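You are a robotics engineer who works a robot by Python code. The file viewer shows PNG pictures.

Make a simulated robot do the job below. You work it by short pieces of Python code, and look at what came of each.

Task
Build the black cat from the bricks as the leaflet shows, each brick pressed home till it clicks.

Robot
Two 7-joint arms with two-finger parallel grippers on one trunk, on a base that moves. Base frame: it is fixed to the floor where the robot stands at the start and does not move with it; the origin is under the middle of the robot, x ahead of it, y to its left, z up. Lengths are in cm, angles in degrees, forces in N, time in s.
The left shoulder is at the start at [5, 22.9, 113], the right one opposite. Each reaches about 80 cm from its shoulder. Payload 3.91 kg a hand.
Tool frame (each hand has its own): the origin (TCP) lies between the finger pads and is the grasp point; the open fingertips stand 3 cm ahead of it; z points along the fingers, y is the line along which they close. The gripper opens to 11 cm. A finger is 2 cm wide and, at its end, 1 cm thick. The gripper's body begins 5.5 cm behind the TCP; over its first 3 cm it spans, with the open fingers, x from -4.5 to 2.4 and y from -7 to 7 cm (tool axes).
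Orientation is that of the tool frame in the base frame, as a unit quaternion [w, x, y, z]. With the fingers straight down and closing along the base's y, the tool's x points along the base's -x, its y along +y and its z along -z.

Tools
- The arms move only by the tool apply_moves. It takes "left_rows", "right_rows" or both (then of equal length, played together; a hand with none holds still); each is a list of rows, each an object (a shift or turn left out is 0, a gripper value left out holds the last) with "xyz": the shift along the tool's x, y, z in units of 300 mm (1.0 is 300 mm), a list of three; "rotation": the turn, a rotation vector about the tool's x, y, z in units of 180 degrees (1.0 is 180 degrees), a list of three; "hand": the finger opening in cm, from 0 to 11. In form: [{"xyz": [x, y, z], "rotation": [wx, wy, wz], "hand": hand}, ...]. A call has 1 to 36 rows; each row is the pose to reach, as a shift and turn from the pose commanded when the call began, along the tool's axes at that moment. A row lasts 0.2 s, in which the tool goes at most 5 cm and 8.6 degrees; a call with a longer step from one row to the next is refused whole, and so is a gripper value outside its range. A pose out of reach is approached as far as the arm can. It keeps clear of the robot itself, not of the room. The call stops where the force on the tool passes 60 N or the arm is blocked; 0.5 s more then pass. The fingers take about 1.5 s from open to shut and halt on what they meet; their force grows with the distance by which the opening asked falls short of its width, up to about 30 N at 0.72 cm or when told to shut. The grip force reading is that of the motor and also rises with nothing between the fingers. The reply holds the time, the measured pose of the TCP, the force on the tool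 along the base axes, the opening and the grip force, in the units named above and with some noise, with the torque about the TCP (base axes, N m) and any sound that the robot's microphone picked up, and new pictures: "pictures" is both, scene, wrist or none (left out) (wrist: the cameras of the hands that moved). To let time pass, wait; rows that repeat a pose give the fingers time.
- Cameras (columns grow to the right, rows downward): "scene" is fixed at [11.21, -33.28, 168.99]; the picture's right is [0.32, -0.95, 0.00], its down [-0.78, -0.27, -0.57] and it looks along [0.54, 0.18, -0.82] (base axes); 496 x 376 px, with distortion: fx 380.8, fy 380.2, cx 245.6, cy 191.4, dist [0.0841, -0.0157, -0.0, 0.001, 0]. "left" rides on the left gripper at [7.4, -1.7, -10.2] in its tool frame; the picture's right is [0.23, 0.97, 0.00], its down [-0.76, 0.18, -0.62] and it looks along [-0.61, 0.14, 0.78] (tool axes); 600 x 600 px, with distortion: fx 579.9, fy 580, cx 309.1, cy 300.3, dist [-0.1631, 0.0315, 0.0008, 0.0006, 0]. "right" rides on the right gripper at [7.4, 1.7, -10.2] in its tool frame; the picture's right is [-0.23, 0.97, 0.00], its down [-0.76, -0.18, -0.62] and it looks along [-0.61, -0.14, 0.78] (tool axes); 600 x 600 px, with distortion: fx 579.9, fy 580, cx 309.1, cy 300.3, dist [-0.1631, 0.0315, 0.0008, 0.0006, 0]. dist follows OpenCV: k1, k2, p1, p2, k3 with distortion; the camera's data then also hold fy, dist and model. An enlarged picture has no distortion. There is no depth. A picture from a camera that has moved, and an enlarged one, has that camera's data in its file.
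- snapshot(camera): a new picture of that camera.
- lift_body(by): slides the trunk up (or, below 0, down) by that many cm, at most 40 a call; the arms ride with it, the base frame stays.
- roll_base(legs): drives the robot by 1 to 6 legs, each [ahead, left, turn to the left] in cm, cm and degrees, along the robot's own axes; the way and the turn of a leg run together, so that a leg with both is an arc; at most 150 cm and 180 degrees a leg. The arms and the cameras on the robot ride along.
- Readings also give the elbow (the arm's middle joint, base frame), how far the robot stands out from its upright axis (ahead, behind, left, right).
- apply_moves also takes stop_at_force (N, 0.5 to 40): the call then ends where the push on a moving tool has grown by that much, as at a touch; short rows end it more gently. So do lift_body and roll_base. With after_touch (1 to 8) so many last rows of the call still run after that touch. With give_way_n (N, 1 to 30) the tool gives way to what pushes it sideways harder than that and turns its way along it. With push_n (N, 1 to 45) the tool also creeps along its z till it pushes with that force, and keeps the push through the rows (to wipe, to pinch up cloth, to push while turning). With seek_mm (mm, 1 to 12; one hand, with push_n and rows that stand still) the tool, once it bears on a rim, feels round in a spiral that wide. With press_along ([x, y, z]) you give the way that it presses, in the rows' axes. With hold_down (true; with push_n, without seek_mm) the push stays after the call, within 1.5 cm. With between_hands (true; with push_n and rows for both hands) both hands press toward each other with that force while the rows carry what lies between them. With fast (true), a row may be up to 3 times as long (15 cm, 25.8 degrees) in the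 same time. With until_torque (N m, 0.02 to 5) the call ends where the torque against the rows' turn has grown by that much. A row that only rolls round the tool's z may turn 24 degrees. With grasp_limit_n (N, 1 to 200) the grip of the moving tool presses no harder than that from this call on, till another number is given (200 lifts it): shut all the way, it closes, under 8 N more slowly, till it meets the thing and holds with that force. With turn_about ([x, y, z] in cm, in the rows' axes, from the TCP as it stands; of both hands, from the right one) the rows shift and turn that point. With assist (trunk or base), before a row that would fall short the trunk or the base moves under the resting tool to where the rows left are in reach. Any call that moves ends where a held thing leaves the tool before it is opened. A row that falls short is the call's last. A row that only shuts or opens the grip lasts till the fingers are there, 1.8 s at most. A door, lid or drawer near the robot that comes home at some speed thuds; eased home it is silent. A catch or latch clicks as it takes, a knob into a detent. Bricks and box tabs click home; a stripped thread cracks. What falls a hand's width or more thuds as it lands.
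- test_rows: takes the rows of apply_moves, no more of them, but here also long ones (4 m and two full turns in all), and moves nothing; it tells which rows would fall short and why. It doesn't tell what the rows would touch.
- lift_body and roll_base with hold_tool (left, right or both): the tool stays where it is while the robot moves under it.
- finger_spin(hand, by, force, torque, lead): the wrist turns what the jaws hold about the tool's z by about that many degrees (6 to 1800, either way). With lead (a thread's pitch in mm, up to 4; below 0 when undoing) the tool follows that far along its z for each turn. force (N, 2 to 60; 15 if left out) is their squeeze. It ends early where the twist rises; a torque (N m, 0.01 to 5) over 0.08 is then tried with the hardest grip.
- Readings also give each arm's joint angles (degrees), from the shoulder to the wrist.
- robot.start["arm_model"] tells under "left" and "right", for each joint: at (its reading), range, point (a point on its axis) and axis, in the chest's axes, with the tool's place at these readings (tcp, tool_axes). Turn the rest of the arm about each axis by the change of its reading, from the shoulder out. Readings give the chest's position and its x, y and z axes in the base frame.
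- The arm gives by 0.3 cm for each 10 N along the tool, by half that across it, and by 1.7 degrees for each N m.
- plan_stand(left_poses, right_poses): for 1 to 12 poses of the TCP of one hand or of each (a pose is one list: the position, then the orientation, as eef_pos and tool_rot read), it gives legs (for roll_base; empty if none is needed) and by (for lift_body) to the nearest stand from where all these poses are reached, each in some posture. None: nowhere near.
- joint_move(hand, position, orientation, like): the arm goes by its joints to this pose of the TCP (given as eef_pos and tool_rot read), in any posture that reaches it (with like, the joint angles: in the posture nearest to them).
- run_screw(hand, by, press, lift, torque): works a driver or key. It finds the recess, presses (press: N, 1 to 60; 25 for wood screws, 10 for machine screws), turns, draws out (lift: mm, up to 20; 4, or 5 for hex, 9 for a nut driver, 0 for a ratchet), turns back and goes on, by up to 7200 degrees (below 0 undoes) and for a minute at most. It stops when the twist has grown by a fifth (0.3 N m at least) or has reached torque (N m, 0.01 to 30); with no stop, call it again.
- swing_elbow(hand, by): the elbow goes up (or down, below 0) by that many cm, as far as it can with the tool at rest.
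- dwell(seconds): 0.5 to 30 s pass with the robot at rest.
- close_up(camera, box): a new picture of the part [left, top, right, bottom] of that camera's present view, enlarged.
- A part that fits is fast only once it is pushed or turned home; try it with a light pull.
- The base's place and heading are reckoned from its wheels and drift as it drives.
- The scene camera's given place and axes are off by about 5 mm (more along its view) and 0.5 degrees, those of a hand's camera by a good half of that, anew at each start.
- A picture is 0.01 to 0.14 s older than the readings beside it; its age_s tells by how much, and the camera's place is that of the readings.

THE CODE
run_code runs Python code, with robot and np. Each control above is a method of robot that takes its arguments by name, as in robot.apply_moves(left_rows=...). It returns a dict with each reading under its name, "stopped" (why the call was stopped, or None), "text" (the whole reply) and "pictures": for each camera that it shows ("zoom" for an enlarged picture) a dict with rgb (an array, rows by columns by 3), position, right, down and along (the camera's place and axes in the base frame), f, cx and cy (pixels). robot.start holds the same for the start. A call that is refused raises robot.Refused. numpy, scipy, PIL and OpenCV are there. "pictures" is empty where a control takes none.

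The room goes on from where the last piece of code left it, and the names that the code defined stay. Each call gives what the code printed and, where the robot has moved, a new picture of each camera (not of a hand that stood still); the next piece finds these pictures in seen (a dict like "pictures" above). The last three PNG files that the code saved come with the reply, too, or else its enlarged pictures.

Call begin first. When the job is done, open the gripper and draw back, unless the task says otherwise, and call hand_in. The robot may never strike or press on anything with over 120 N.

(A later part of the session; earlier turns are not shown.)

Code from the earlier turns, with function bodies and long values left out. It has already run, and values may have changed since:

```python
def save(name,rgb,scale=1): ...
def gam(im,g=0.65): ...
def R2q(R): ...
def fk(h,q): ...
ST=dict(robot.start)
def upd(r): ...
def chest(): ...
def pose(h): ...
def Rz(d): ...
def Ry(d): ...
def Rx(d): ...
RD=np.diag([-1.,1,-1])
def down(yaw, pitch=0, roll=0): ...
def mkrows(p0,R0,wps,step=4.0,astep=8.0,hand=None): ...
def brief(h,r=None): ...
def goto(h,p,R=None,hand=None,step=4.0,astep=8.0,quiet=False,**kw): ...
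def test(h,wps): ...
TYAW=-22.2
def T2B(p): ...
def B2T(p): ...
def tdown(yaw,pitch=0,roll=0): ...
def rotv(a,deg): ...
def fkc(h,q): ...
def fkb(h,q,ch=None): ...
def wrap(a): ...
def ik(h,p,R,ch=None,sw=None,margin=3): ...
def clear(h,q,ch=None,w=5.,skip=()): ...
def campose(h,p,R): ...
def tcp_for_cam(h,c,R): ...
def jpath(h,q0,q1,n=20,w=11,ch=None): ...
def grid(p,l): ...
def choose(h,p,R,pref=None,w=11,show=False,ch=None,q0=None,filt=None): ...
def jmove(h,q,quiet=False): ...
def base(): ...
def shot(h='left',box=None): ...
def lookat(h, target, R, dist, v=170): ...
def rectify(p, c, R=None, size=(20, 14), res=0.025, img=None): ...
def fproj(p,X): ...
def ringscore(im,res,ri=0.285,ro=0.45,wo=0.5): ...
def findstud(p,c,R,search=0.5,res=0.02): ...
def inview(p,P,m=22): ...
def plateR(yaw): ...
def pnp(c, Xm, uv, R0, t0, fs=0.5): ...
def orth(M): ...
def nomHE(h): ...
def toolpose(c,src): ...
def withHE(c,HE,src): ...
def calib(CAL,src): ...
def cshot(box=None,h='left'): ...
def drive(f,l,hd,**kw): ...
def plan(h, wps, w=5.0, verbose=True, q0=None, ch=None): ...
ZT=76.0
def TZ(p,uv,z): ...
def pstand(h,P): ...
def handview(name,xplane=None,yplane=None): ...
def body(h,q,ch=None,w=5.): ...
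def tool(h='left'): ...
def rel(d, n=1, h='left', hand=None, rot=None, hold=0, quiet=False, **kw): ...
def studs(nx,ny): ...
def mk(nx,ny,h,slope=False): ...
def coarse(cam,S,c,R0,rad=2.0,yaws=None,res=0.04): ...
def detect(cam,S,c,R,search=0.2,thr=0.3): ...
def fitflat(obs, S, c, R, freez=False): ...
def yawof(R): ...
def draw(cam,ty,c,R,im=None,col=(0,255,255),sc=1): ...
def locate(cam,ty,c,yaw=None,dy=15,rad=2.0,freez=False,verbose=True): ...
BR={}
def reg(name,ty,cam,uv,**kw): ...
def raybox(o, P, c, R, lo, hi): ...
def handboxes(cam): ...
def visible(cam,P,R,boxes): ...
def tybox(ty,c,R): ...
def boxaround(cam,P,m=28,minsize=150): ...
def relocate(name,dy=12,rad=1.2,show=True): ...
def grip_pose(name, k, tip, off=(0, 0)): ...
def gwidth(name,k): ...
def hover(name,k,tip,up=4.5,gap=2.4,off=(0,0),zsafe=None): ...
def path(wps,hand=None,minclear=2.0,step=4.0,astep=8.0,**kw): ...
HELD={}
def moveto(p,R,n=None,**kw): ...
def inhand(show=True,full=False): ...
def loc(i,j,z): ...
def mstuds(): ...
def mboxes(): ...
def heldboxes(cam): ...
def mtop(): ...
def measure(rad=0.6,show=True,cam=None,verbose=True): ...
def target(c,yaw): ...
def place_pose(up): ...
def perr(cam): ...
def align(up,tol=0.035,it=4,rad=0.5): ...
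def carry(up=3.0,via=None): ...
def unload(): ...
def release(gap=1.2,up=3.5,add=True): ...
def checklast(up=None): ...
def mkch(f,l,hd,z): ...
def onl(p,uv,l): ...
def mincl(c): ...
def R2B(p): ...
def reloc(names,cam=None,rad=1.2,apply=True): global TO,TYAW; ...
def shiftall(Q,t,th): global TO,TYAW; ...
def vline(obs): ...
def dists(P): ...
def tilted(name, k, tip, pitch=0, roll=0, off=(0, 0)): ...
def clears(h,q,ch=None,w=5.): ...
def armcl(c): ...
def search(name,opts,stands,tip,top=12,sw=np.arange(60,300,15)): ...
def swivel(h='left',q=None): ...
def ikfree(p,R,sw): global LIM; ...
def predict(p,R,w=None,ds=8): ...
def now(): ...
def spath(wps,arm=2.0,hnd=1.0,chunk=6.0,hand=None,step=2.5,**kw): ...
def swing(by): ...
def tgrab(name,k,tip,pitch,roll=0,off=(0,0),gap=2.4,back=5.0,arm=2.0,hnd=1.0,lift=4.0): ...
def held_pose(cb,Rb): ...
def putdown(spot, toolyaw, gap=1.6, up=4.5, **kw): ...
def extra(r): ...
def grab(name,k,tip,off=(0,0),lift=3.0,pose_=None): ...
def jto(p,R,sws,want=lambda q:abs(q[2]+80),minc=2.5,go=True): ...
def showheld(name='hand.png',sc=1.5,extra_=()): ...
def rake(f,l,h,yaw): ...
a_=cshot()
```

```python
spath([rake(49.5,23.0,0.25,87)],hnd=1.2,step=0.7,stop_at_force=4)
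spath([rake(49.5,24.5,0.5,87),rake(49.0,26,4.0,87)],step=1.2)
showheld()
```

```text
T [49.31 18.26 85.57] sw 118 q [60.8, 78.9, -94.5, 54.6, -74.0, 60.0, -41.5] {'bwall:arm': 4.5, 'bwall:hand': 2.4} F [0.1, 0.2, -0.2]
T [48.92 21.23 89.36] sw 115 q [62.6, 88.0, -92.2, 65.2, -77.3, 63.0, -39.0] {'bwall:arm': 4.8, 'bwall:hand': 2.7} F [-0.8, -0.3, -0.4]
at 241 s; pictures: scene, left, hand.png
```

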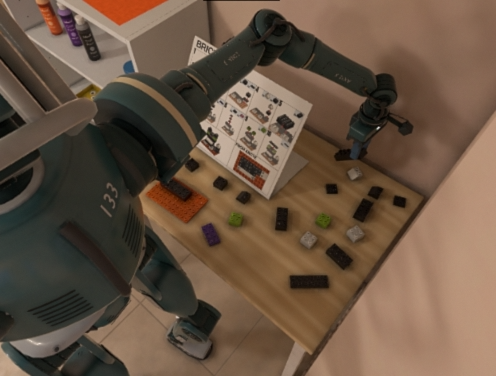

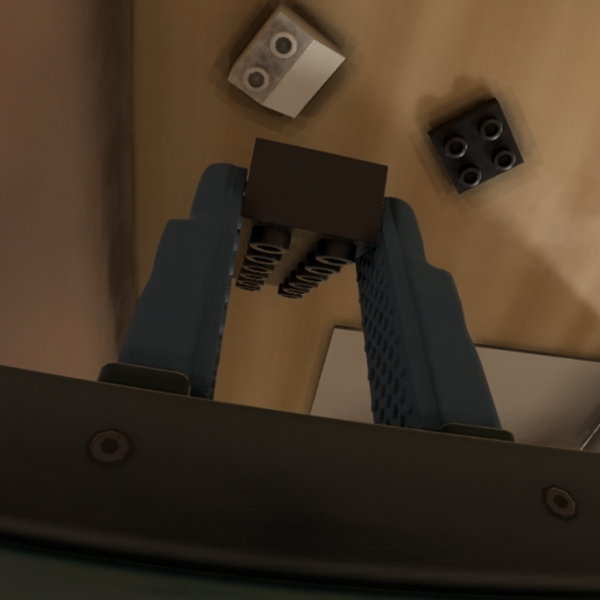

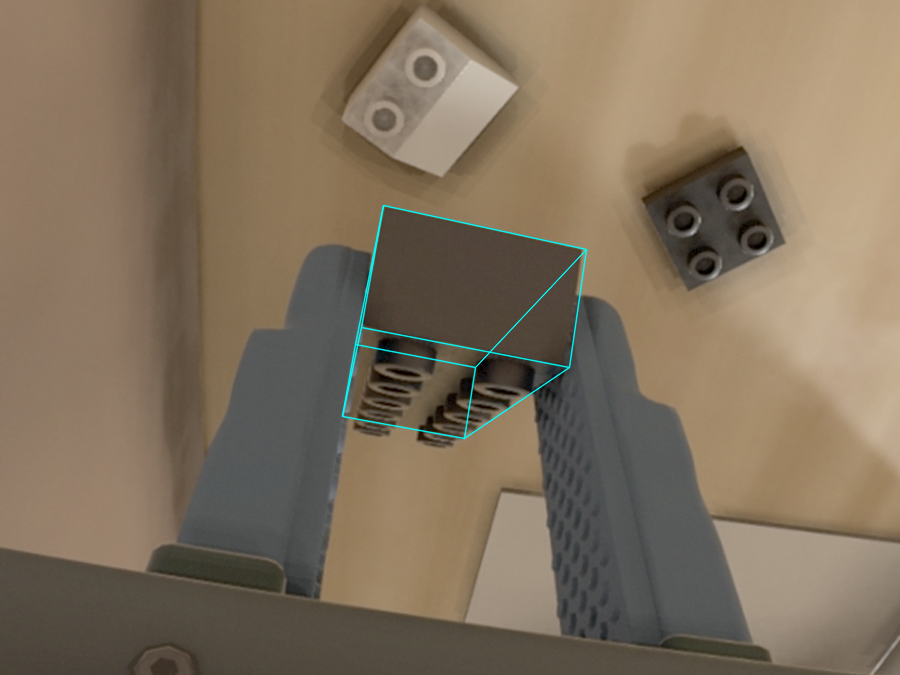

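```python
c_=cshot(); reg('ws22','s22',c_,[288,75],rad=0.7); reg('p22a','p22',c_,[477,148],rad=0.8)
spath([rake(48.7,55.0,2.6,87)],hnd=1.5,chunk=5,stop_at_force=4)
spath([rake(49.9,55.0,1.5,87),rake(49.9,55.0,0.25,87)],hnd=1.2,step=0.7,stop_at_force=3)
showheld(extra_=['pink'])
```

```text
ws22 s22 T [49.65 20.27 76.  ] yawT -119.8 n 2 / 2 score 1.05 err 0.01 max 0.01
p22a p22 T [41.13 22.41 76.  ] yawT 41.3 n 4 / 4 score 1.11 err 0.11 max 0.14
T [48.56 50.37 87.83] sw 140 q [69.1, 116.7, -122.9, 71.5, -56.7, 47.0, -74.7] {'bwall:arm': 4.5, 'bwall:hand': 2.4, 'frame:arm': 3.2, 'frame:hand': 3.8, 'leaf:arm': 4.4, 'leaf:hand': 3.4} F [0.1, -1.0, 1.0]
T [49.84 50.21 85.6 ] sw 142 q [75.1, 112.1, -131.0, 64.5, -52.3, 46.4, -78.5] {'bwall:arm': 3.2, 'bwall:hand': 1.1, 'frame:arm': 2.6, 'frame:hand': 3.9, 'leaf:arm': 3.5, 'leaf:hand': 5.2} F [1.0, 0.3, -0.4]
at 258 s; pictures: scene, left, hand.png
```

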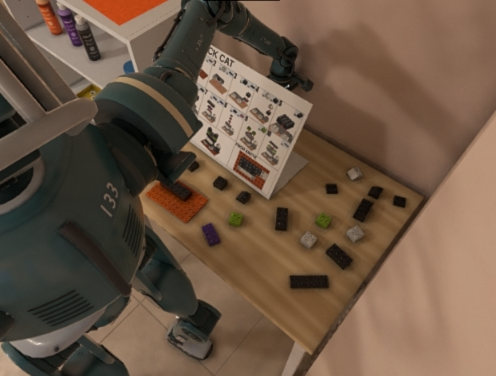

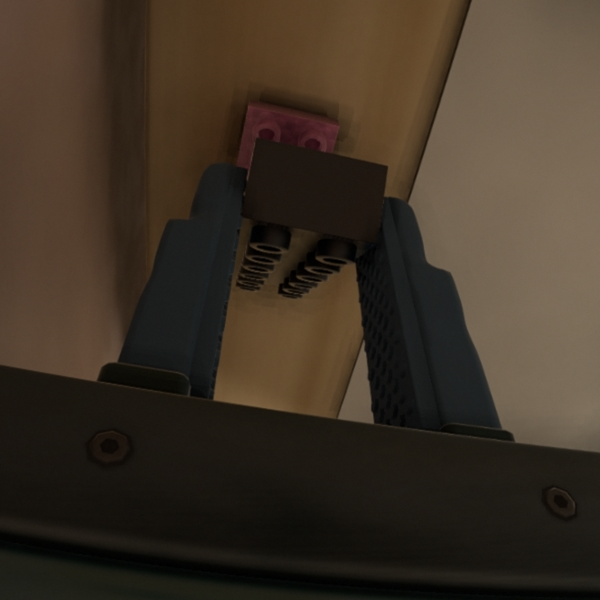

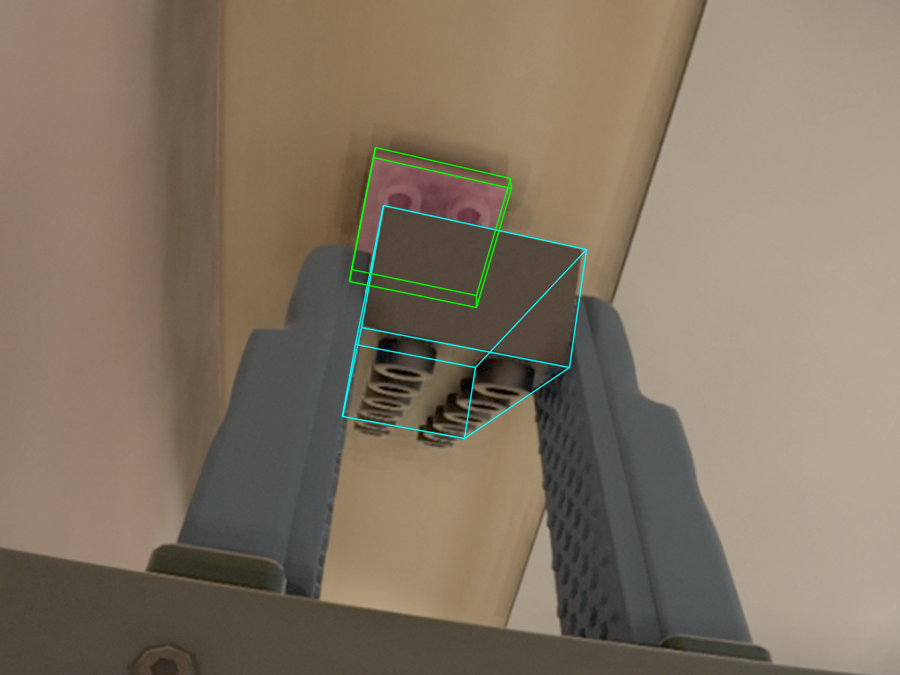

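```python
spath([rake(49.85,50.0,0.22,87),rake(49.7,40.0,0.22,87)],hnd=1.1,step=0.7,stop_at_force=4); a_=cshot()
spath([rake(49.0,28.6,0.22,87)],hnd=1.2,step=0.7,stop_at_force=4)
spath([rake(49.0,30,0.5,87),rake(48.6,31.5,4.0,87)],step=1.2)
c_=cshot(); save('a.png',gam(np.hstack([a_['rgb'][:420],c_['rgb'][:420]]),.55),1.3)
```

```text
T [49.35 35.2  85.49] sw 134 q [66.2, 100.1, -113.9, 70.1, -65.1, 48.4, -53.6] {'bwall:arm': 4.1, 'bwall:hand': 2.0, 'leaf:arm': 3.4, 'leaf:hand': 4.7, 'gusset:hand': 5.5} F [-0.2, -0.2, -0.1]
T [48.73 23.78 85.51] sw 125 q [66.7, 87.4, -106.2, 63.9, -70.7, 54.8, -42.7] {'bwall:arm': 4.9, 'bwall:hand': 2.8, 'leaf:arm': 4.6} F [0.0, 0.3, 0.2]
T [48.37 26.7  89.2 ] sw 120 q [68.1, 96.3, -101.8, 72.9, -76.6, 59.0, -40.3] {'bwall:arm': 5.3, 'bwall:hand': 3.2, 'leaf:hand': 5.0} F [-0.4, 0.2, -0.7]
at 273 s; pictures: scene, left, a.png
```

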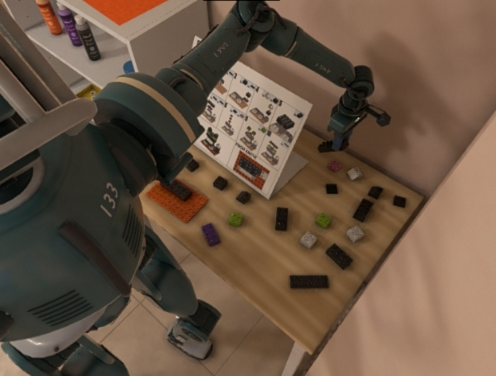

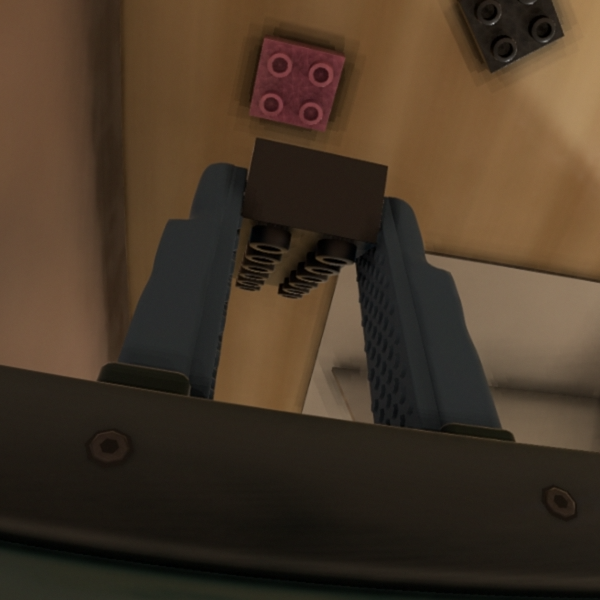

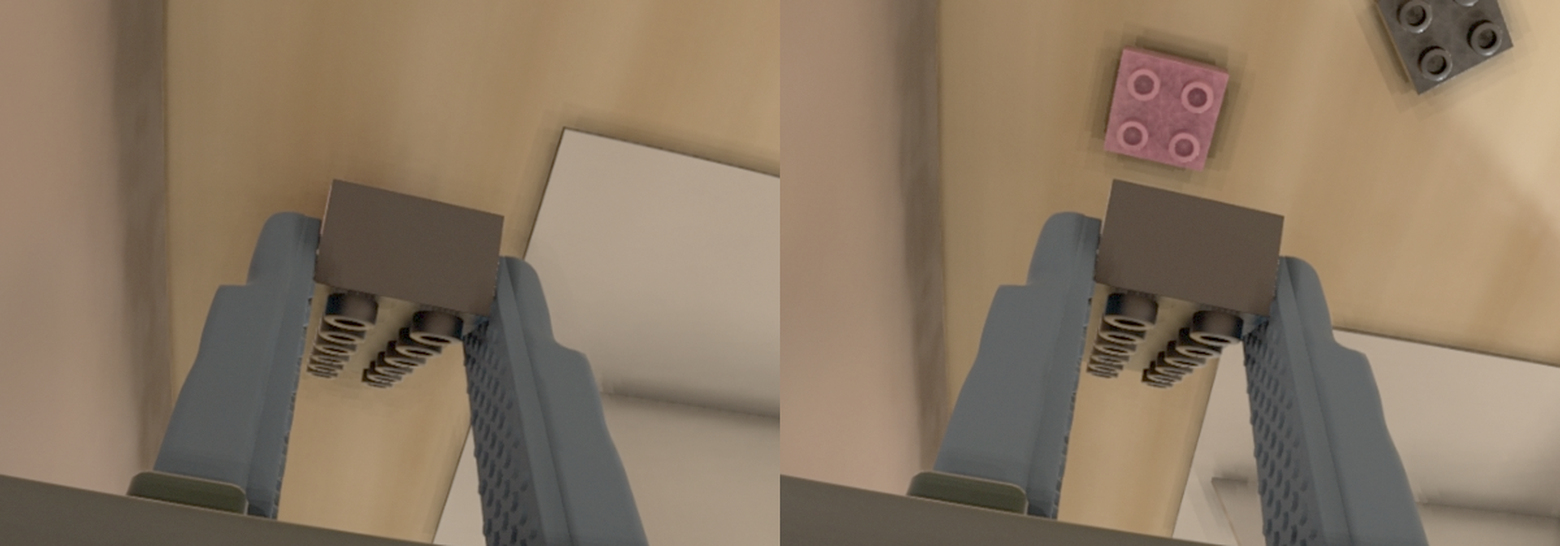

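```python
reg('pink','p22',c_,[297,86],rad=0.8)
spath([rake(46,24,5,70)])
b=BR['b26a']; p,R=held_pose(b['c'],b['R'])
spath([(p+[0,0,9],down(yawof(b['R']),15)),(p+[0,0,5],R),(p+[0,0,0.9],R)])
r=rel([0,0,-1.4],10,stop_at_force=2.5); p1,R1=tool(); print('underside',(p1+R1@HELD['c'])[2])
assert abs((p1+R1@HELD['c'])[2]-ZT)<0.3
rel([0,0,0],hand=5.2); HELD.clear(); rel([0,0,4.5],3)
spath([(T2B([30,21,88]),tdown(48,8))],hand=5.6); print(relocate('b26a'))
```

```text
pink p22 T [48.76 26.61 76.  ] yawT 86.4 n 4 / 4 score 1.05 err 0.07 max 0.10
T [44.43 19.45 90.24] sw 112 q [69.4, 90.7, -96.5, 77.8, -83.4, 63.6, -44.3] {} F [-0.7, 0.3, -0.7]
T [31.13 21.75 79.94] sw 115 q [56.5, 64.6, -103.9, 90.1, -120.4, 90.6, -11.9] {'table:hand': 4.3} F [-0.7, 0.6, -0.2]
z 79.18 F [0.2, 0.1, 0.6] M [-0.03, -0.01, 0.01] w 3.1 g 29.8 stopped in row 8 (left hand): the force on the tool changed by as much as was asked; the commanded pose now lies on the row's line, as far along as the tool got
underside 76.02849771905773
z 79.18 F [1.3, 0.1, -0.4] M [-0.03, 0.0, -0.01] w 5.18 g 0.1 None
z 83.84 F [-0.1, 0.2, 0.7] M [0.01, -0.01, -0.02] w 5.18 g 0.1 None
T [30.11 20.92 87.86] sw 112 q [61.6, 92.8, -95.1, 110.6, -106.0, 65.0, -28.9] {} F [0.1, -0.1, -0.2]
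b26a T [34.61 25.6  76.  ] yawT 48.7 moved [-0.07 -0.    0.  ] n 12 / 12 score 1.04 err max 0.12
True
at 286 s; pictures: scene, left, loc.png
```

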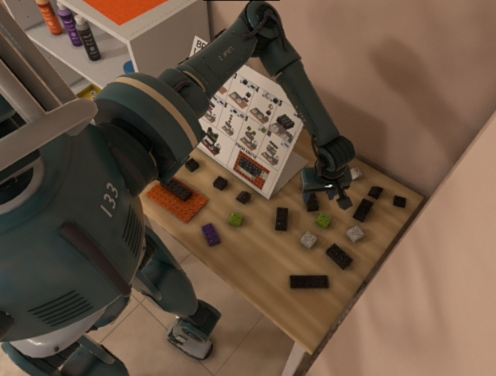

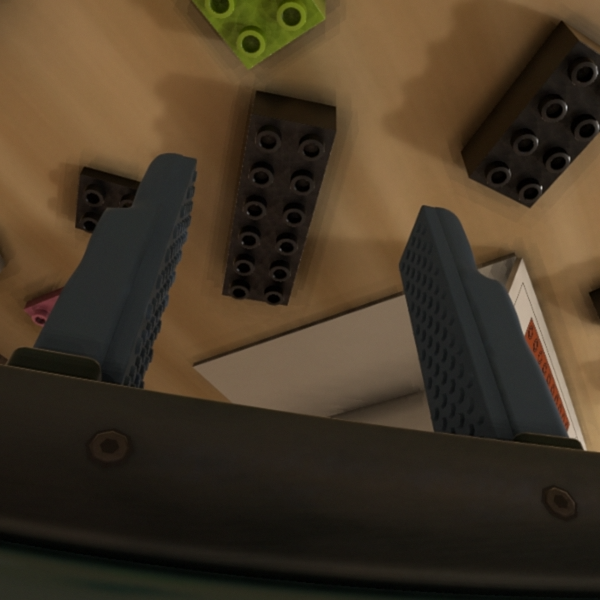

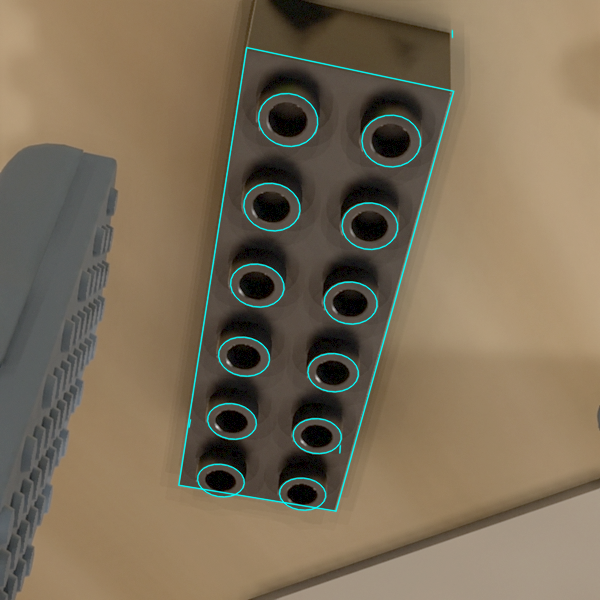

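```python
for pit in (10,15,20):
    p,R=tilted('pink',0,0.12+1.05*np.sin(np.radians(pit)),pit); print(pit,predict(p,R,5.6))
spath([(T2B([42,21,88]),tdown(70,10))])
tgrab('pink',0,0.42,17); now()
```

```text
10 {'bwall:arm': 5.2, 'bwall:hand': 2.9, 'leaf:arm': -0.6}
15 {'bwall:arm': 5.4, 'bwall:hand': 3.0, 'leaf:arm': 0.5}
20 {'bwall:arm': 5.5, 'bwall:hand': 3.0, 'leaf:arm': 1.8}
T [41.96 21.16 88.03] sw 114 q [61.1, 88.8, -91.6, 83.4, -93.3, 67.8, -33.2] {} F [0.2, 0.4, -0.6]
T [48.78 24.25 83.86] sw 122 q [58.8, 77.4, -97.5, 54.7, -83.7, 69.0, -36.0] {'bwall:arm': 5.5, 'bwall:hand': 3.0, 'leaf:arm': 5.4} F [-0.2, -0.6, 0.2]
pink T [48.78 26.62 76.  ] yawT 86.3 moved [0.02 0.   0.  ] n 4 / 4 score 1.07 err max 0.09
{'bwall:arm': 5.4, 'bwall:hand': 3.0, 'leaf:arm': 1.7}
Traceback (most recent call last):
  File "code78", line 4, in <module>
    tgrab('pink',0,0.42,17); now()
    ~~~~~^^^^^^^^^^^^^^^^^^
  File "code63", line 7, in tgrab
    assert all(v>=(arm if k_.endswith('arm') else hnd) for k_,v in c.items())
           ~~~^^^^^^^^^^^^^^^^^^^^^^^^^^^^^^^^^^^^^^^^^^^^^^^^^^^^^^^^^^^^^^^
AssertionError
at 291 s; pictures: scene, left, loc.png
```

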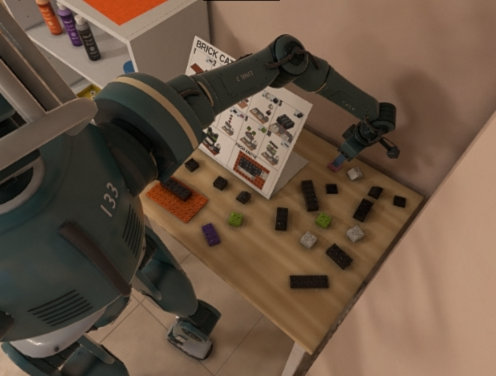

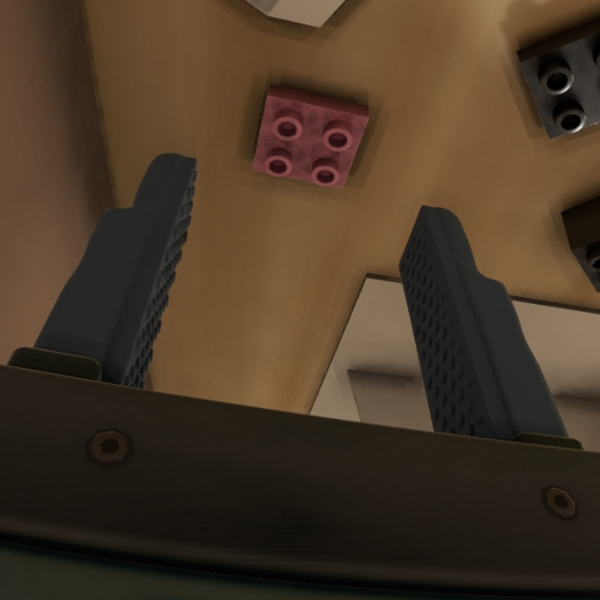

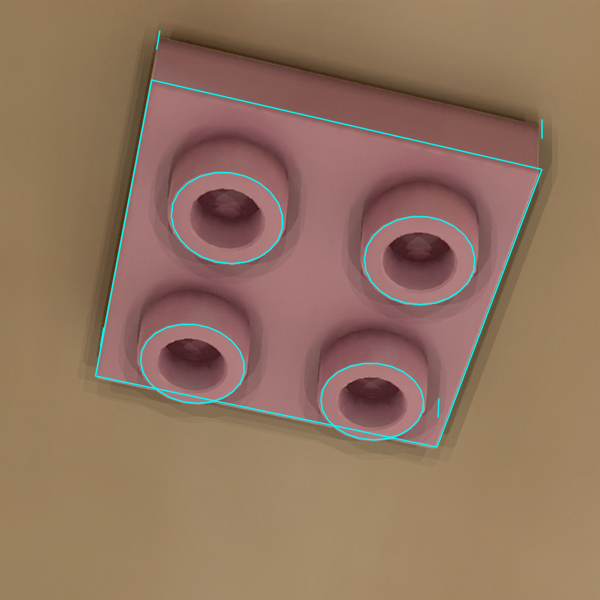

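```python
swing(1.8)
p,R=tilted('pink',0,0.47,20,0,(0.3,0)); c=predict(p,R); print(c); assert c['leaf:arm']>2.5
grab('pink',0,0,lift=4,pose_=(p,R)); now()
```

```text
T [48.8  24.24 83.87] sw 131 q [75.7, 76.2, -121.8, 54.9, -75.6, 64.9, -36.8] {'bwall:arm': 5.5, 'bwall:hand': 3.0} F [-0.1, -0.1, 0.3]
{'bwall:arm': 5.5, 'bwall:hand': 3.0, 'leaf:arm': 2.9}
z 79.28 F [-0.3, 0.0, -0.1] M [0.02, 0.02, 0.0] w 3.09 g 29.7 None
expected [0.48  0.17  3.305] yaw -0.10
z 83.37 F [-0.2, 0.0, -0.6] M [-0.01, 0.0, -0.01] w 3.09 g 30.2 None
in hand [0.421 0.006 3.465] yaw -0.01 n 4 score 0.86 err 0.47 6dof tilt [-18.245   0.123] c [0.365 0.011 3.537] e 0.09
T [48.76 25.84 83.37] sw 133 q [73.3, 76.3, -121.1, 54.4, -76.2, 65.3, -36.8] {'bwall:arm': 5.4, 'bwall:hand': 2.9, 'leaf:arm': 5.4} F [-0.2, 0.0, -0.6]
at 296 s; pictures: scene, left, hand.png
```

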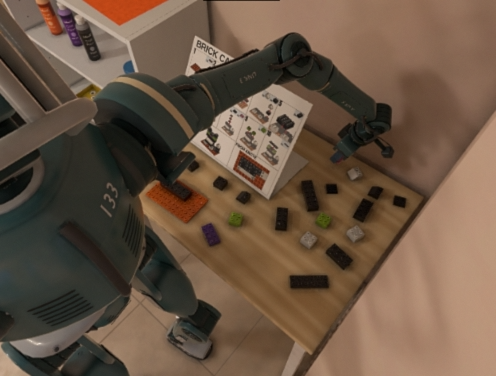

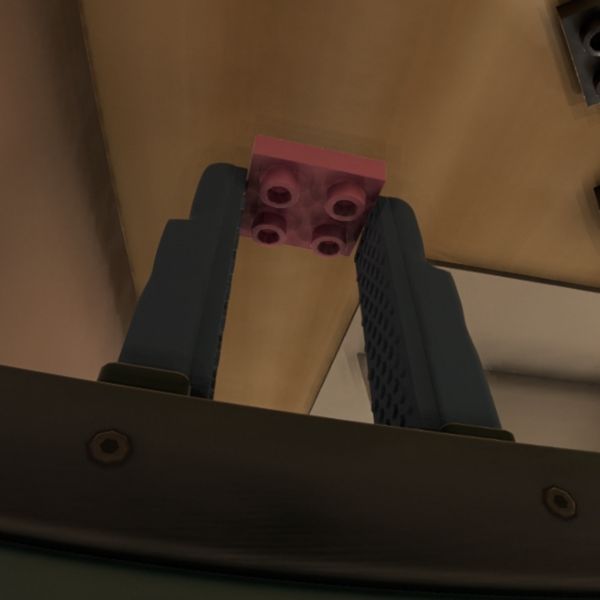

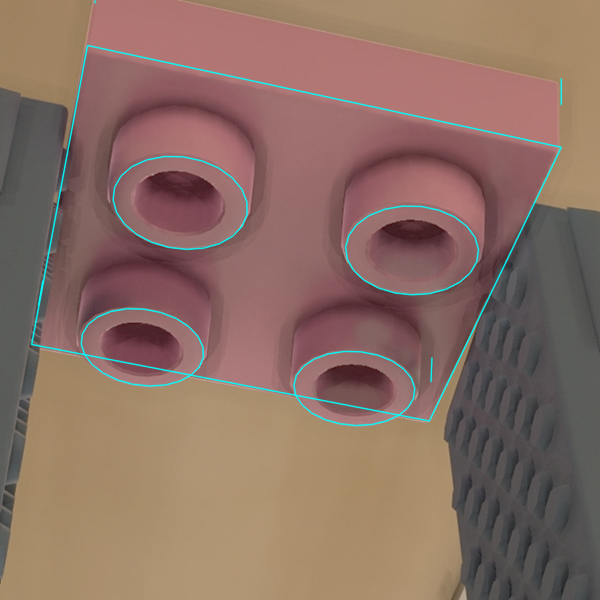

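```python
p0,R0=tool(); spath([(T2B([42,21,86]),tdown(60,20))])
putdown((16.0,20.0),-15)
for k in(1,-1):
  for pit in (0,15):
    p,R=tilted('ws22',k,0.6,pit); print(k,pit,wrap(yawof(R@RD)-TYAW),predict(p,R,5.6))
```

```text
T [41.94 20.92 85.98] sw 119 q [82.4, 81.9, -119.0, 81.5, -99.5, 69.6, -34.9] {} F [0.7, -0.2, 0.2]
T [15.18 20.11 80.19] sw 116 q [66.7, 66.8, -124.6, 125.1, -150.1, 70.6, -31.6] {} F [0.9, 0.5, 0.4]
underside at 75.91 True
pink T [15.89 19.84 76.  ] yawT -15.1 moved [-0.03 -0.01  0.  ] n 4 / 4 score 1.00 err max 0.05
True
1 0 -29.76927514318112 {'bwall:arm': 4.2, 'bwall:hand': 2.4, 'leaf:arm': 1.4}
1 15 -29.76927514318112 {'bwall:hand': 4.7, 'leaf:arm': -0.5}
-1 0 150.23072485681888 {'bwall:arm': 4.2, 'bwall:hand': -2.3, 'leaf:arm': 1.4}
-1 15 150.23072485681888 {'reach': -9}
at 309 s; pictures: scene, left, loc.png
```

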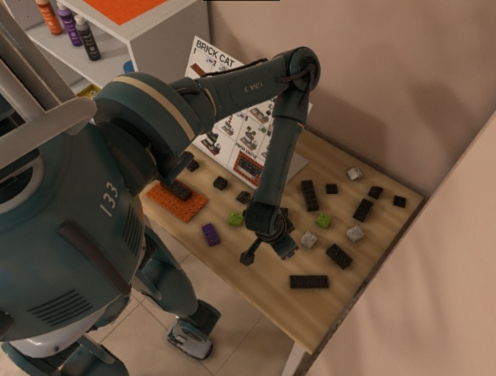

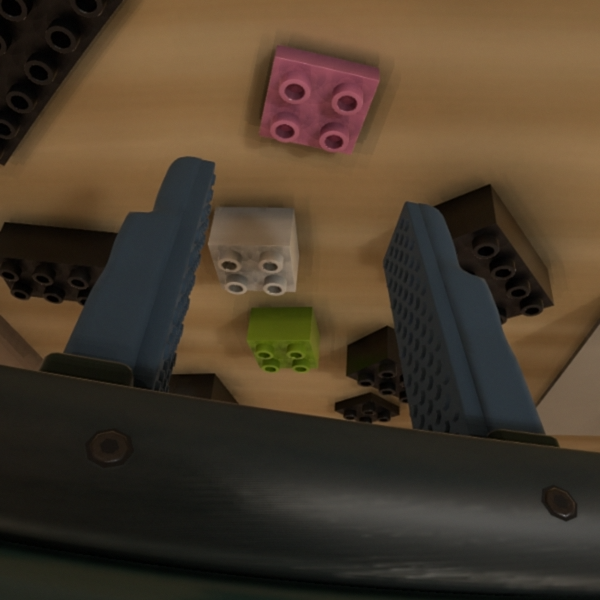

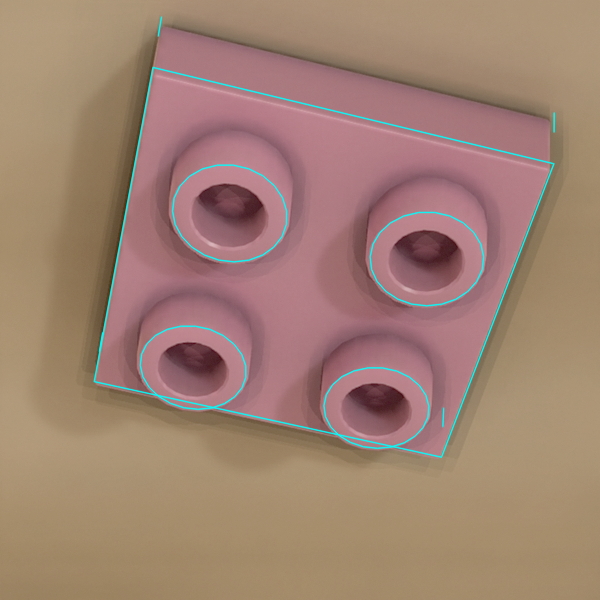

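```python
def table_(name,k,tip,stand,pitch=0):
    p,R=tilted(name,k,tip,pitch); ch=mkch(*stand); out=[]
    for a,q in ik('left',p,R,ch,sw=[80,95,110,125],margin=6):
        if q[5]>0 and q[1]<120: c=clears('left',q,ch,5.6); out.append((int(a),armcl(c),int(q[0]),int(q[2]),int(q[3]),int(q[6])))
    print(name,'yaw %.0f'%wrap(yawof(R@RD)-TYAW),out,{k_:v for k_,v in c.items() if 'hand' in k_} if out else '')
for stand in [(-24,8,-45,118),(-24,8,-60,118)]:
    print(stand,B2T(fkb('left',[0]*7,mkch(*stand))[2]))
    for n,k,pit in [('ws22',1,0),('slopeB',-1,0),('slopeB',1,0),('b24b',2,0),('b24b',-1,0),('p22a',0,0),('b26a',0,0),('w22b',0,0),('w22b',-1,0),('b24c',-1,0),('b24c',0,0),('p26',2,0),('p22b',-1,15)]: table_(n,k,0.6,stand,pit)
```

```text
(-24, 8, -45, 118) [ -4.272  20.657 118.   ]
ws22 yaw -30 [] 
slopeB yaw 99 [(80, 6, 46, -52, 53, -43), (95, 6, 57, -75, 53, -42), (110, 6, 70, -99, 53, -42), (125, 6, 82, -123, 53, -44)] {'rwall:hand': 2.2, 'bwall:hand': 3.8}
slopeB yaw -81 [(80, 6, 46, -52, 53, 136), (95, 6, 57, -75, 53, 137), (110, 6, 70, -99, 53, 137), (125, 6, 82, -123, 53, 135)] {'bwall:hand': 3.8}
b24b yaw 9 [(80, 6, 28, -38, 79, -118), (95, 6, 46, -67, 79, -115), (110, 6, 72, -103, 79, -114), (125, 6, 93, -134, 79, -115)] {'rwall:hand': 5.6}
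b24b yaw 99 [(80, 6, 28, -38, 79, -28), (95, 6, 46, -67, 79, -25), (110, 6, 72, -103, 79, -24), (125, 6, 93, -134, 79, -25)] {'rwall:hand': 1.4}
p22a yaw 41 [(80, 4.0, 0, -7, 79, -100), (95, 4.1, 8, -27, 79, -97), (110, 4.4, 45, -75, 79, -95), (125, 4.8, 97, -138, 79, -96)] {}
b26a yaw 49 [(80, 4.7, -29, 18, 96, -89), (95, 4.7, -37, 15, 96, -85), (110, 4.8, -53, 20, 96, -82), (125, 4.9, -9, -32, 96, -81)] {'leaf:hand': 2.4}
w22b yaw 72 [(80, 5.2, 19, -35, 97, -40), (95, 5.2, 41, -66, 97, -36), (110, 5.2, 76, -109, 97, -32)] {'rwall:hand': -1.7}
w22b yaw -18 [(80, 5.2, 19, -35, 97, -130), (95, 5.2, 41, -66, 97, -126), (110, 5.2, 76, -109, 97, -122)] {'rwall:hand': 2.9}
b24c yaw -9 [(80, 4.8, 8, -32, 114, -107), (95, 4.8, 35, -66, 114, -101), (110, 4.8, 78, -116, 114, -95)] {'rwall:hand': 2.6}
b24c yaw 81 [(80, 4.8, 8, -32, 114, -17), (95, 4.8, 35, -66, 114, -11), (110, 4.8, 78, -116, 114, -5)] {'rwall:hand': -2.1}
p26 yaw -47 [(80, 6, -4, -32, 132, -130), (95, 6, 26, -68, 132, -121), (110, 6, 75, -122, 132, -111)] {'rwall:hand': 4.9}
p22b yaw -67 [(80, 6, 47, -54, 51, 147), (95, 6, 58, -76, 51, 148), (110, 6, 70, -99, 51, 146), (125, 6, 80, -122, 51, 142)] {'rwall:hand': 2.8, 'bwall:hand': 2.7}
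(-24, 8, -60, 118) [ -1.668  15.12  118.   ]
ws22 yaw -30 [] 
slopeB yaw 99 [(80, 6, -4, 1, 66, -43), (95, 6, -1, -14, 66, -41), (110, 6, 18, -46, 66, -40), (125, 6, 80, -121, 66, -42)] {'rwall:hand': 2.2, 'bwall:hand': 3.8}
slopeB yaw -81 [(80, 6, -4, 1, 66, 136), (95, 6, -1, -14, 66, 138), (110, 6, 18, -46, 66, 139), (125, 6, 80, -121, 66, 137)] {'bwall:hand': 3.8}
b24b yaw 9 [(80, 6, -27, 18, 88, -120), (95, 6, -34, 15, 88, -117), (110, 6, -48, 17, 88, -115), (125, 6, -6, -34, 88, -115)] {'rwall:hand': 5.6}
b24b yaw 99 [(80, 6, -27, 18, 88, -30), (95, 6, -34, 15, 88, -27), (110, 6, -48, 17, 88, -25), (125, 6, -6, -34, 88, -25)] {'rwall:hand': 1.4}
p22a yaw 41 [(80, 4.6, -44, 39, 85, -104), (95, 4.6, -56, 39, 85, -101), (95, 4.6, 123, -140, 85, -101), (110, 4.8, 106, -136, 85, -99), (125, 5.2, 78, -120, 85, -100)] {}
b26a yaw 49 [(80, 4.9, -54, 48, 99, -96), (125, 5.0, 78, -122, 99, -86)] {'leaf:hand': 2.4}
w22b yaw 72 [(80, 5.2, -34, 20, 106, -43), (95, 5.2, -43, 19, 106, -38), (125, 5.2, 2, -46, 106, -30)] {'rwall:hand': -1.7}
w22b yaw -18 [(80, 5.2, -34, 20, 106, -133), (95, 5.2, -43, 19, 106, -128), (125, 5.2, 2, -46, 106, -120)] {'rwall:hand': 2.9}
b24c yaw -9 [(80, 4.8, -42, 19, 122, -112), (95, 4.8, -51, 19, 122, -104), (125, 4.8, 10, -58, 122, -90)] {'rwall:hand': 2.6}
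b24c yaw 81 [(80, 4.8, -42, 19, 122, -22), (95, 4.8, -51, 19, 122, -14), (125, 4.8, 10, -58, 122, 0)] {'rwall:hand': -2.1}
p26 yaw -47 [] 
p22b yaw -67 [(80, 6, 0, -3, 65, 149), (95, 6, 4, -21, 65, 150), (110, 6, 27, -55, 65, 149), (125, 6, 76, -117, 65, 145)] {'rwall:hand': 2.8, 'bwall:hand': 2.7}
at 309 s; pictures: none, as the robot has not moved
```

```python
b=base()
for bl in (40,35,30):
  for pit in (0,8):
    ch=mkch(b[0],bl,b[2],ST['chest position'][2]); p,R=tilted('ws22',1,0.4,pit)
    print(bl,pit,[(int(a),armcl(clears('left',q,ch,5.6)),q.round().astype(int).tolist()) for a,q in ik('left',p,R,ch,sw=[110,120,130,140],margin=3) if q[5]>0])
```

```text
40 0 [(110, 1.7, [30, 71, -59, 45, -82, 59, -163]), (120, 2.5, [41, 73, -79, 45, -72, 55, -164]), (130, 3.3, [53, 73, -100, 45, -62, 52, -166])]
40 8 [(110, 0.5, [11, 75, -42, 58, -91, 50, -153]), (120, 1.3, [28, 78, -67, 58, -83, 45, -153]), (130, 2.2, [51, 79, -99, 58, -73, 40, -155]), (140, 3.1, [72, 77, -127, 58, -61, 36, -158])]
35 0 [(110, 2.1, [3, 75, -32, 53, -85, 58, -164]), (120, 3.0, [16, 78, -53, 53, -75, 54, -165]), (130, 3.9, [37, 80, -83, 53, -65, 49, -167])]
35 8 [(110, 0.8, [-20, 75, -10, 64, -94, 49, -155]), (120, 1.7, [-12, 80, -26, 64, -85, 44, -155]), (130, 2.6, [14, 84, -61, 64, -76, 38, -157]), (140, 3.7, [65, 84, -121, 64, -65, 33, -160])]
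30 0 [(110, 2.6, [-25, 74, -4, 57, -87, 57, -167]), (120, 3.5, [-22, 79, -16, 57, -77, 53, -167])]
30 8 [(110, 1.4, [-43, 72, 13, 67, -95, 48, -159]), (120, 2.2, [-46, 77, 8, 67, -86, 43, -159]), (130, 3.2, [-49, 82, 2, 67, -77, 37, -160]), (140, 4.1, [-42, 88, -13, 67, -66, 32, -163])]
at 309 s; pictures: none, as the robot has not moved
```

```python
p,R=tilted('ws22',1,0.4,0)
spath([(T2B([25,20,88]),tdown(-20,10)),(T2B([44,19,88]),tdown(-25,3)),(p+[0,0,4.5]+R@[1,0,0],R)],hand=5.6)
print(relocate('ws22')); p,R=tilted('ws22',1,0.4,0); print(predict(p,R))
```

```text
T [48.91 20.75 84.04] sw 127 q [68.7, 80.8, -110.5, 57.5, -67.8, 53.8, -159.9] {'bwall:arm': 5.0, 'bwall:hand': 3.2, 'leaf:arm': 5.3} F [-0.9, -1.0, -0.2]
ws22 T [49.68 20.18 76.  ] yawT -119.6 moved [-0.   -0.09  0.  ] n 2 / 2 score 1.00 err max 0.04
True
{'bwall:arm': 4.1, 'bwall:hand': 2.4, 'leaf:arm': 2.5}
at 316 s; pictures: scene, left, loc.png
```

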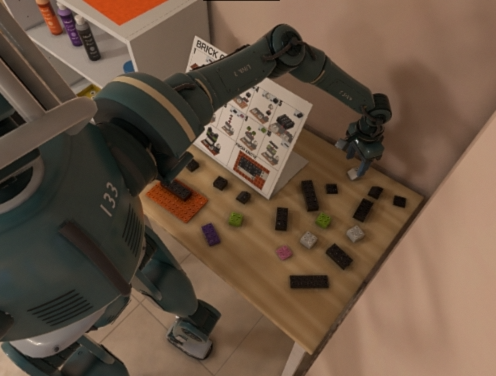

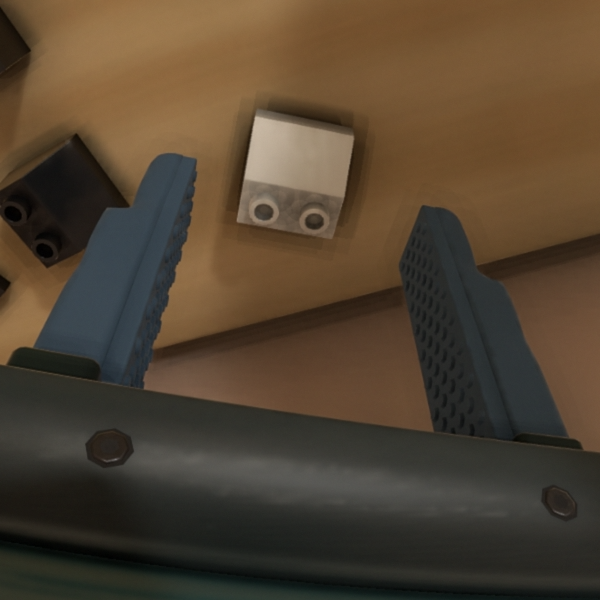

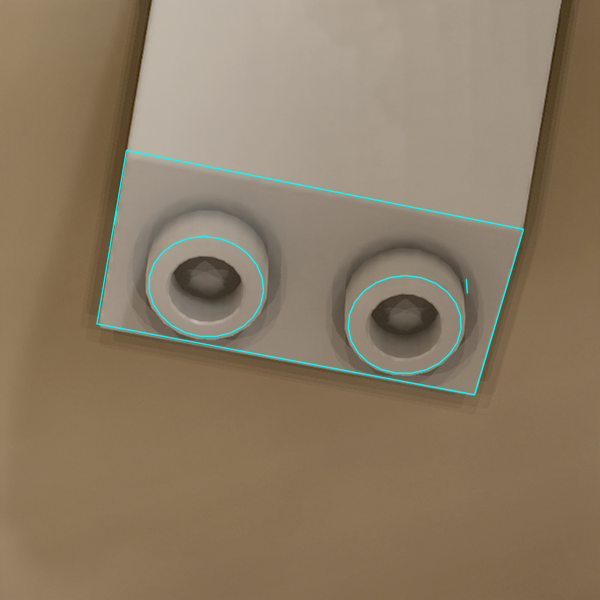

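```python
grab('ws22',1,0.4,lift=4.5); now()
spath([(T2B([40,19,86]),tdown(-20))])
putdown((9.0,24.0),-15)
```

```text
z 79.43 F [0.4, -0.5, -0.6] M [0.0, 0.0, -0.01] w 3.09 g 29.7 None
expected [0.198 0.068 3.434] yaw -90.15
z 83.97 F [0.0, 0.5, 0.2] M [0.01, -0.01, 0.02] w 3.09 g 29.8 None
in hand [ 0.289 -0.031  3.435] yaw -90.00 n 2 score 0.75 err 1.58 
T [49.78 20.02 83.97] sw 127 q [66.7, 78.3, -108.5, 52.2, -64.9, 55.2, -162.8] {'bwall:arm': 3.9, 'bwall:hand': 2.2, 'leaf:arm': 5.6} F [0.0, 0.5, 0.2]
T [39.82 18.91 86.04] sw 117 q [71.8, 88.8, -106.3, 84.7, -86.6, 55.7, -125.1] {} F [0.1, -1.2, 0.0]
T [ 9.06 23.96 80.33] sw 112 q [54.9, 73.1, -112.5, 129.6, -140.0, 57.9, -41.2] {} F [-0.9, 0.5, 1.0]
underside at 75.99 True
ws22 T [ 8.92 23.92 76.  ] yawT -104.7 moved [-0.08 -0.06  0.  ] n 2 / 2 score 0.99 err max 0.02
True
at 334 s; pictures: scene, left, hand.png, loc.png
```

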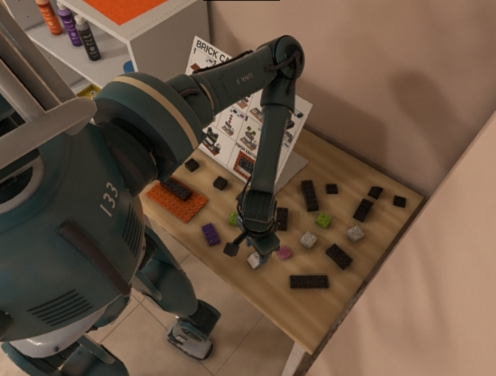

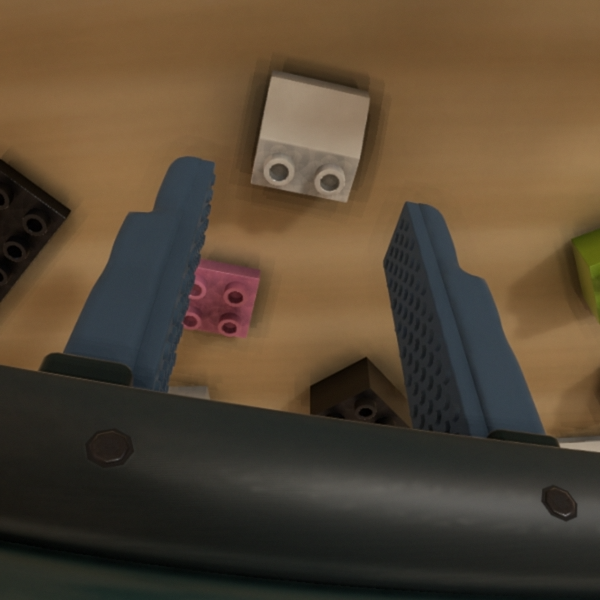

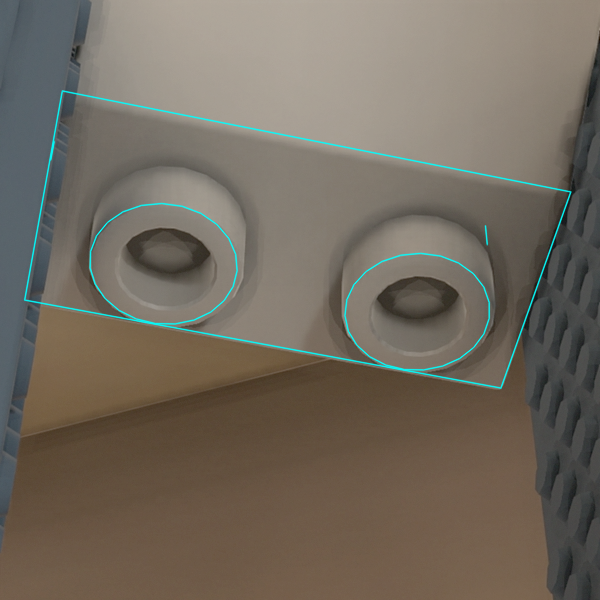

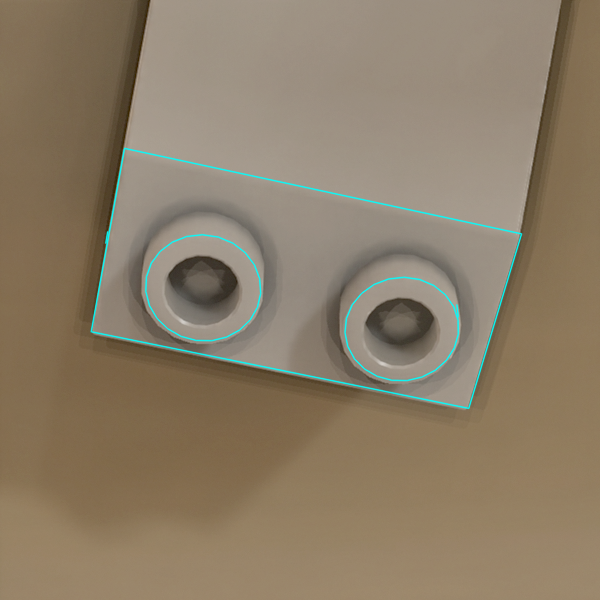

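```python
spath([(T2B([12,24,90]),tdown(0)),(T2B([32,26,92]),tdown(60))])
drive(-22.9,29,base()[2]); now()
reloc(['b26a','p22a','greenB','w22a','b24a'])
spath([(T2B([36,17,94]),tdown(150)),(T2B([38,17,94]),tdown(230)),(T2B([42,15,92]),tdown(293,15))])
```

```text
T [31.87 26.12 92.17] sw 113 q [69.6, 109.2, -99.5, 115.4, -96.6, 61.2, -32.6] {'leaf:hand': 5.3} F [-0.1, -1.5, 0.0]
base [-23.134  29.48  -79.994] None
T [31.59 15.02 92.13] sw 113 q [69.5, 109.1, -99.5, 115.4, -96.7, 61.1, -32.6] {'rwall:hand': 4.7} F [-1.3, 0.1, -0.1]
b26a [-0.04 -0.12  0.  ] -0.1 1.01
p22a partly hidden
greenB [ 0.04 -0.13  0.  ] 0.1 1.11
w22a [ 0.13 -0.15  0.  ] -0.0 1.10
b24a partly hidden
drift [ 0.01 -0.13] turn 0.24
T [41.86 15.08 92.04] sw 140 q [23.1, 112.1, -73.8, 99.3, -66.4, 25.6, 172.1] {} F [-0.4, 0.1, -0.6]
at 355 s; pictures: scene, right, left
```

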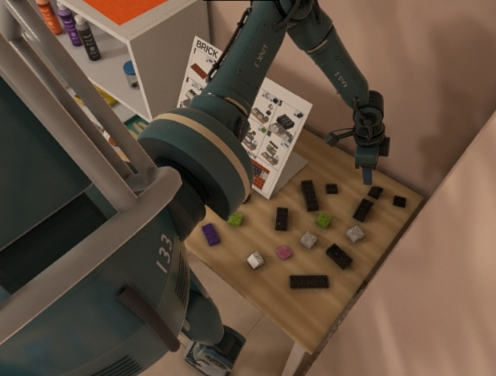

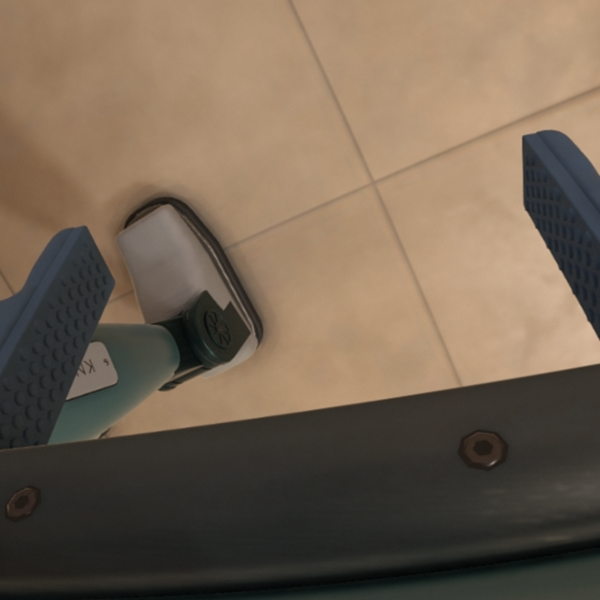

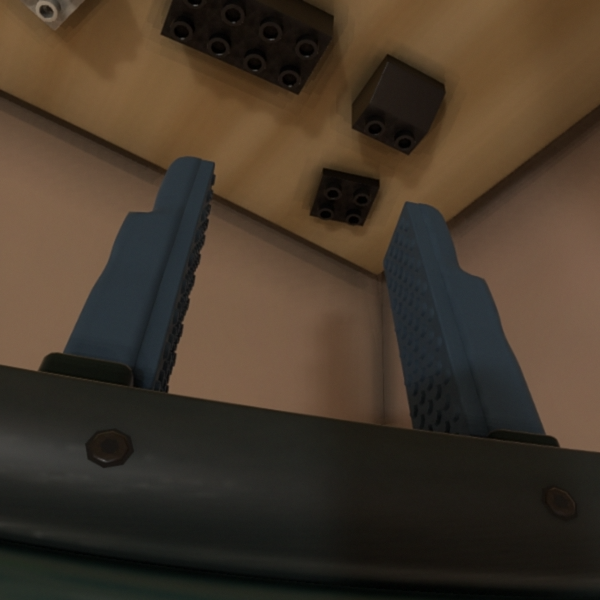

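```python
print(relocate('p22b',rad=0.8))
tgrab('p22b',-1,0.40,15,off=(0,-0.3),gap=2.0); now()
```

```text
p22b T [49.98  5.62 76.  ] yawT 23.1 moved [-0.03 -0.08  0.  ] n 4 / 4 score 0.99 err max 0.07
True
T [49.44  7.46 84.09] sw 119 q [21.9, 83.9, -58.1, 62.8, -72.5, 41.0, 163.1] {'rwall:hand': 3.8, 'bwall:hand': 2.9} F [0.0, -0.4, 0.5]
p22b T [50.03  5.69 76.  ] yawT 23.0 moved [0.07 0.04 0.  ] n 4 / 4 score 1.01 err max 0.17
{'rwall:hand': 2.5, 'bwall:hand': 2.5}
z 79.28 F [0.0, -1.3, -0.3] M [-0.01, 0.02, -0.01] w 3.05 g 29.5 None
expected [ 0.388 -0.031  3.286] yaw 89.97
z 83.38 F [0.4, -0.5, -0.2] M [0.0, -0.03, 0.02] w 3.05 g 30.1 None
in hand [ 0.32  -0.01   3.439] yaw 89.98 n 4 score 0.93 err 0.28 6dof tilt [-14.274   0.475] c [ 0.29  -0.007  3.476] e 0.17
T [49.85  6.04 83.38] sw 115 q [24.5, 80.4, -57.4, 58.8, -75.3, 43.2, 162.9] {'rwall:hand': 2.4, 'bwall:hand': 2.6} F [0.4, -0.5, -0.2]
at 364 s; pictures: scene, left, loc.png, hand.png
```

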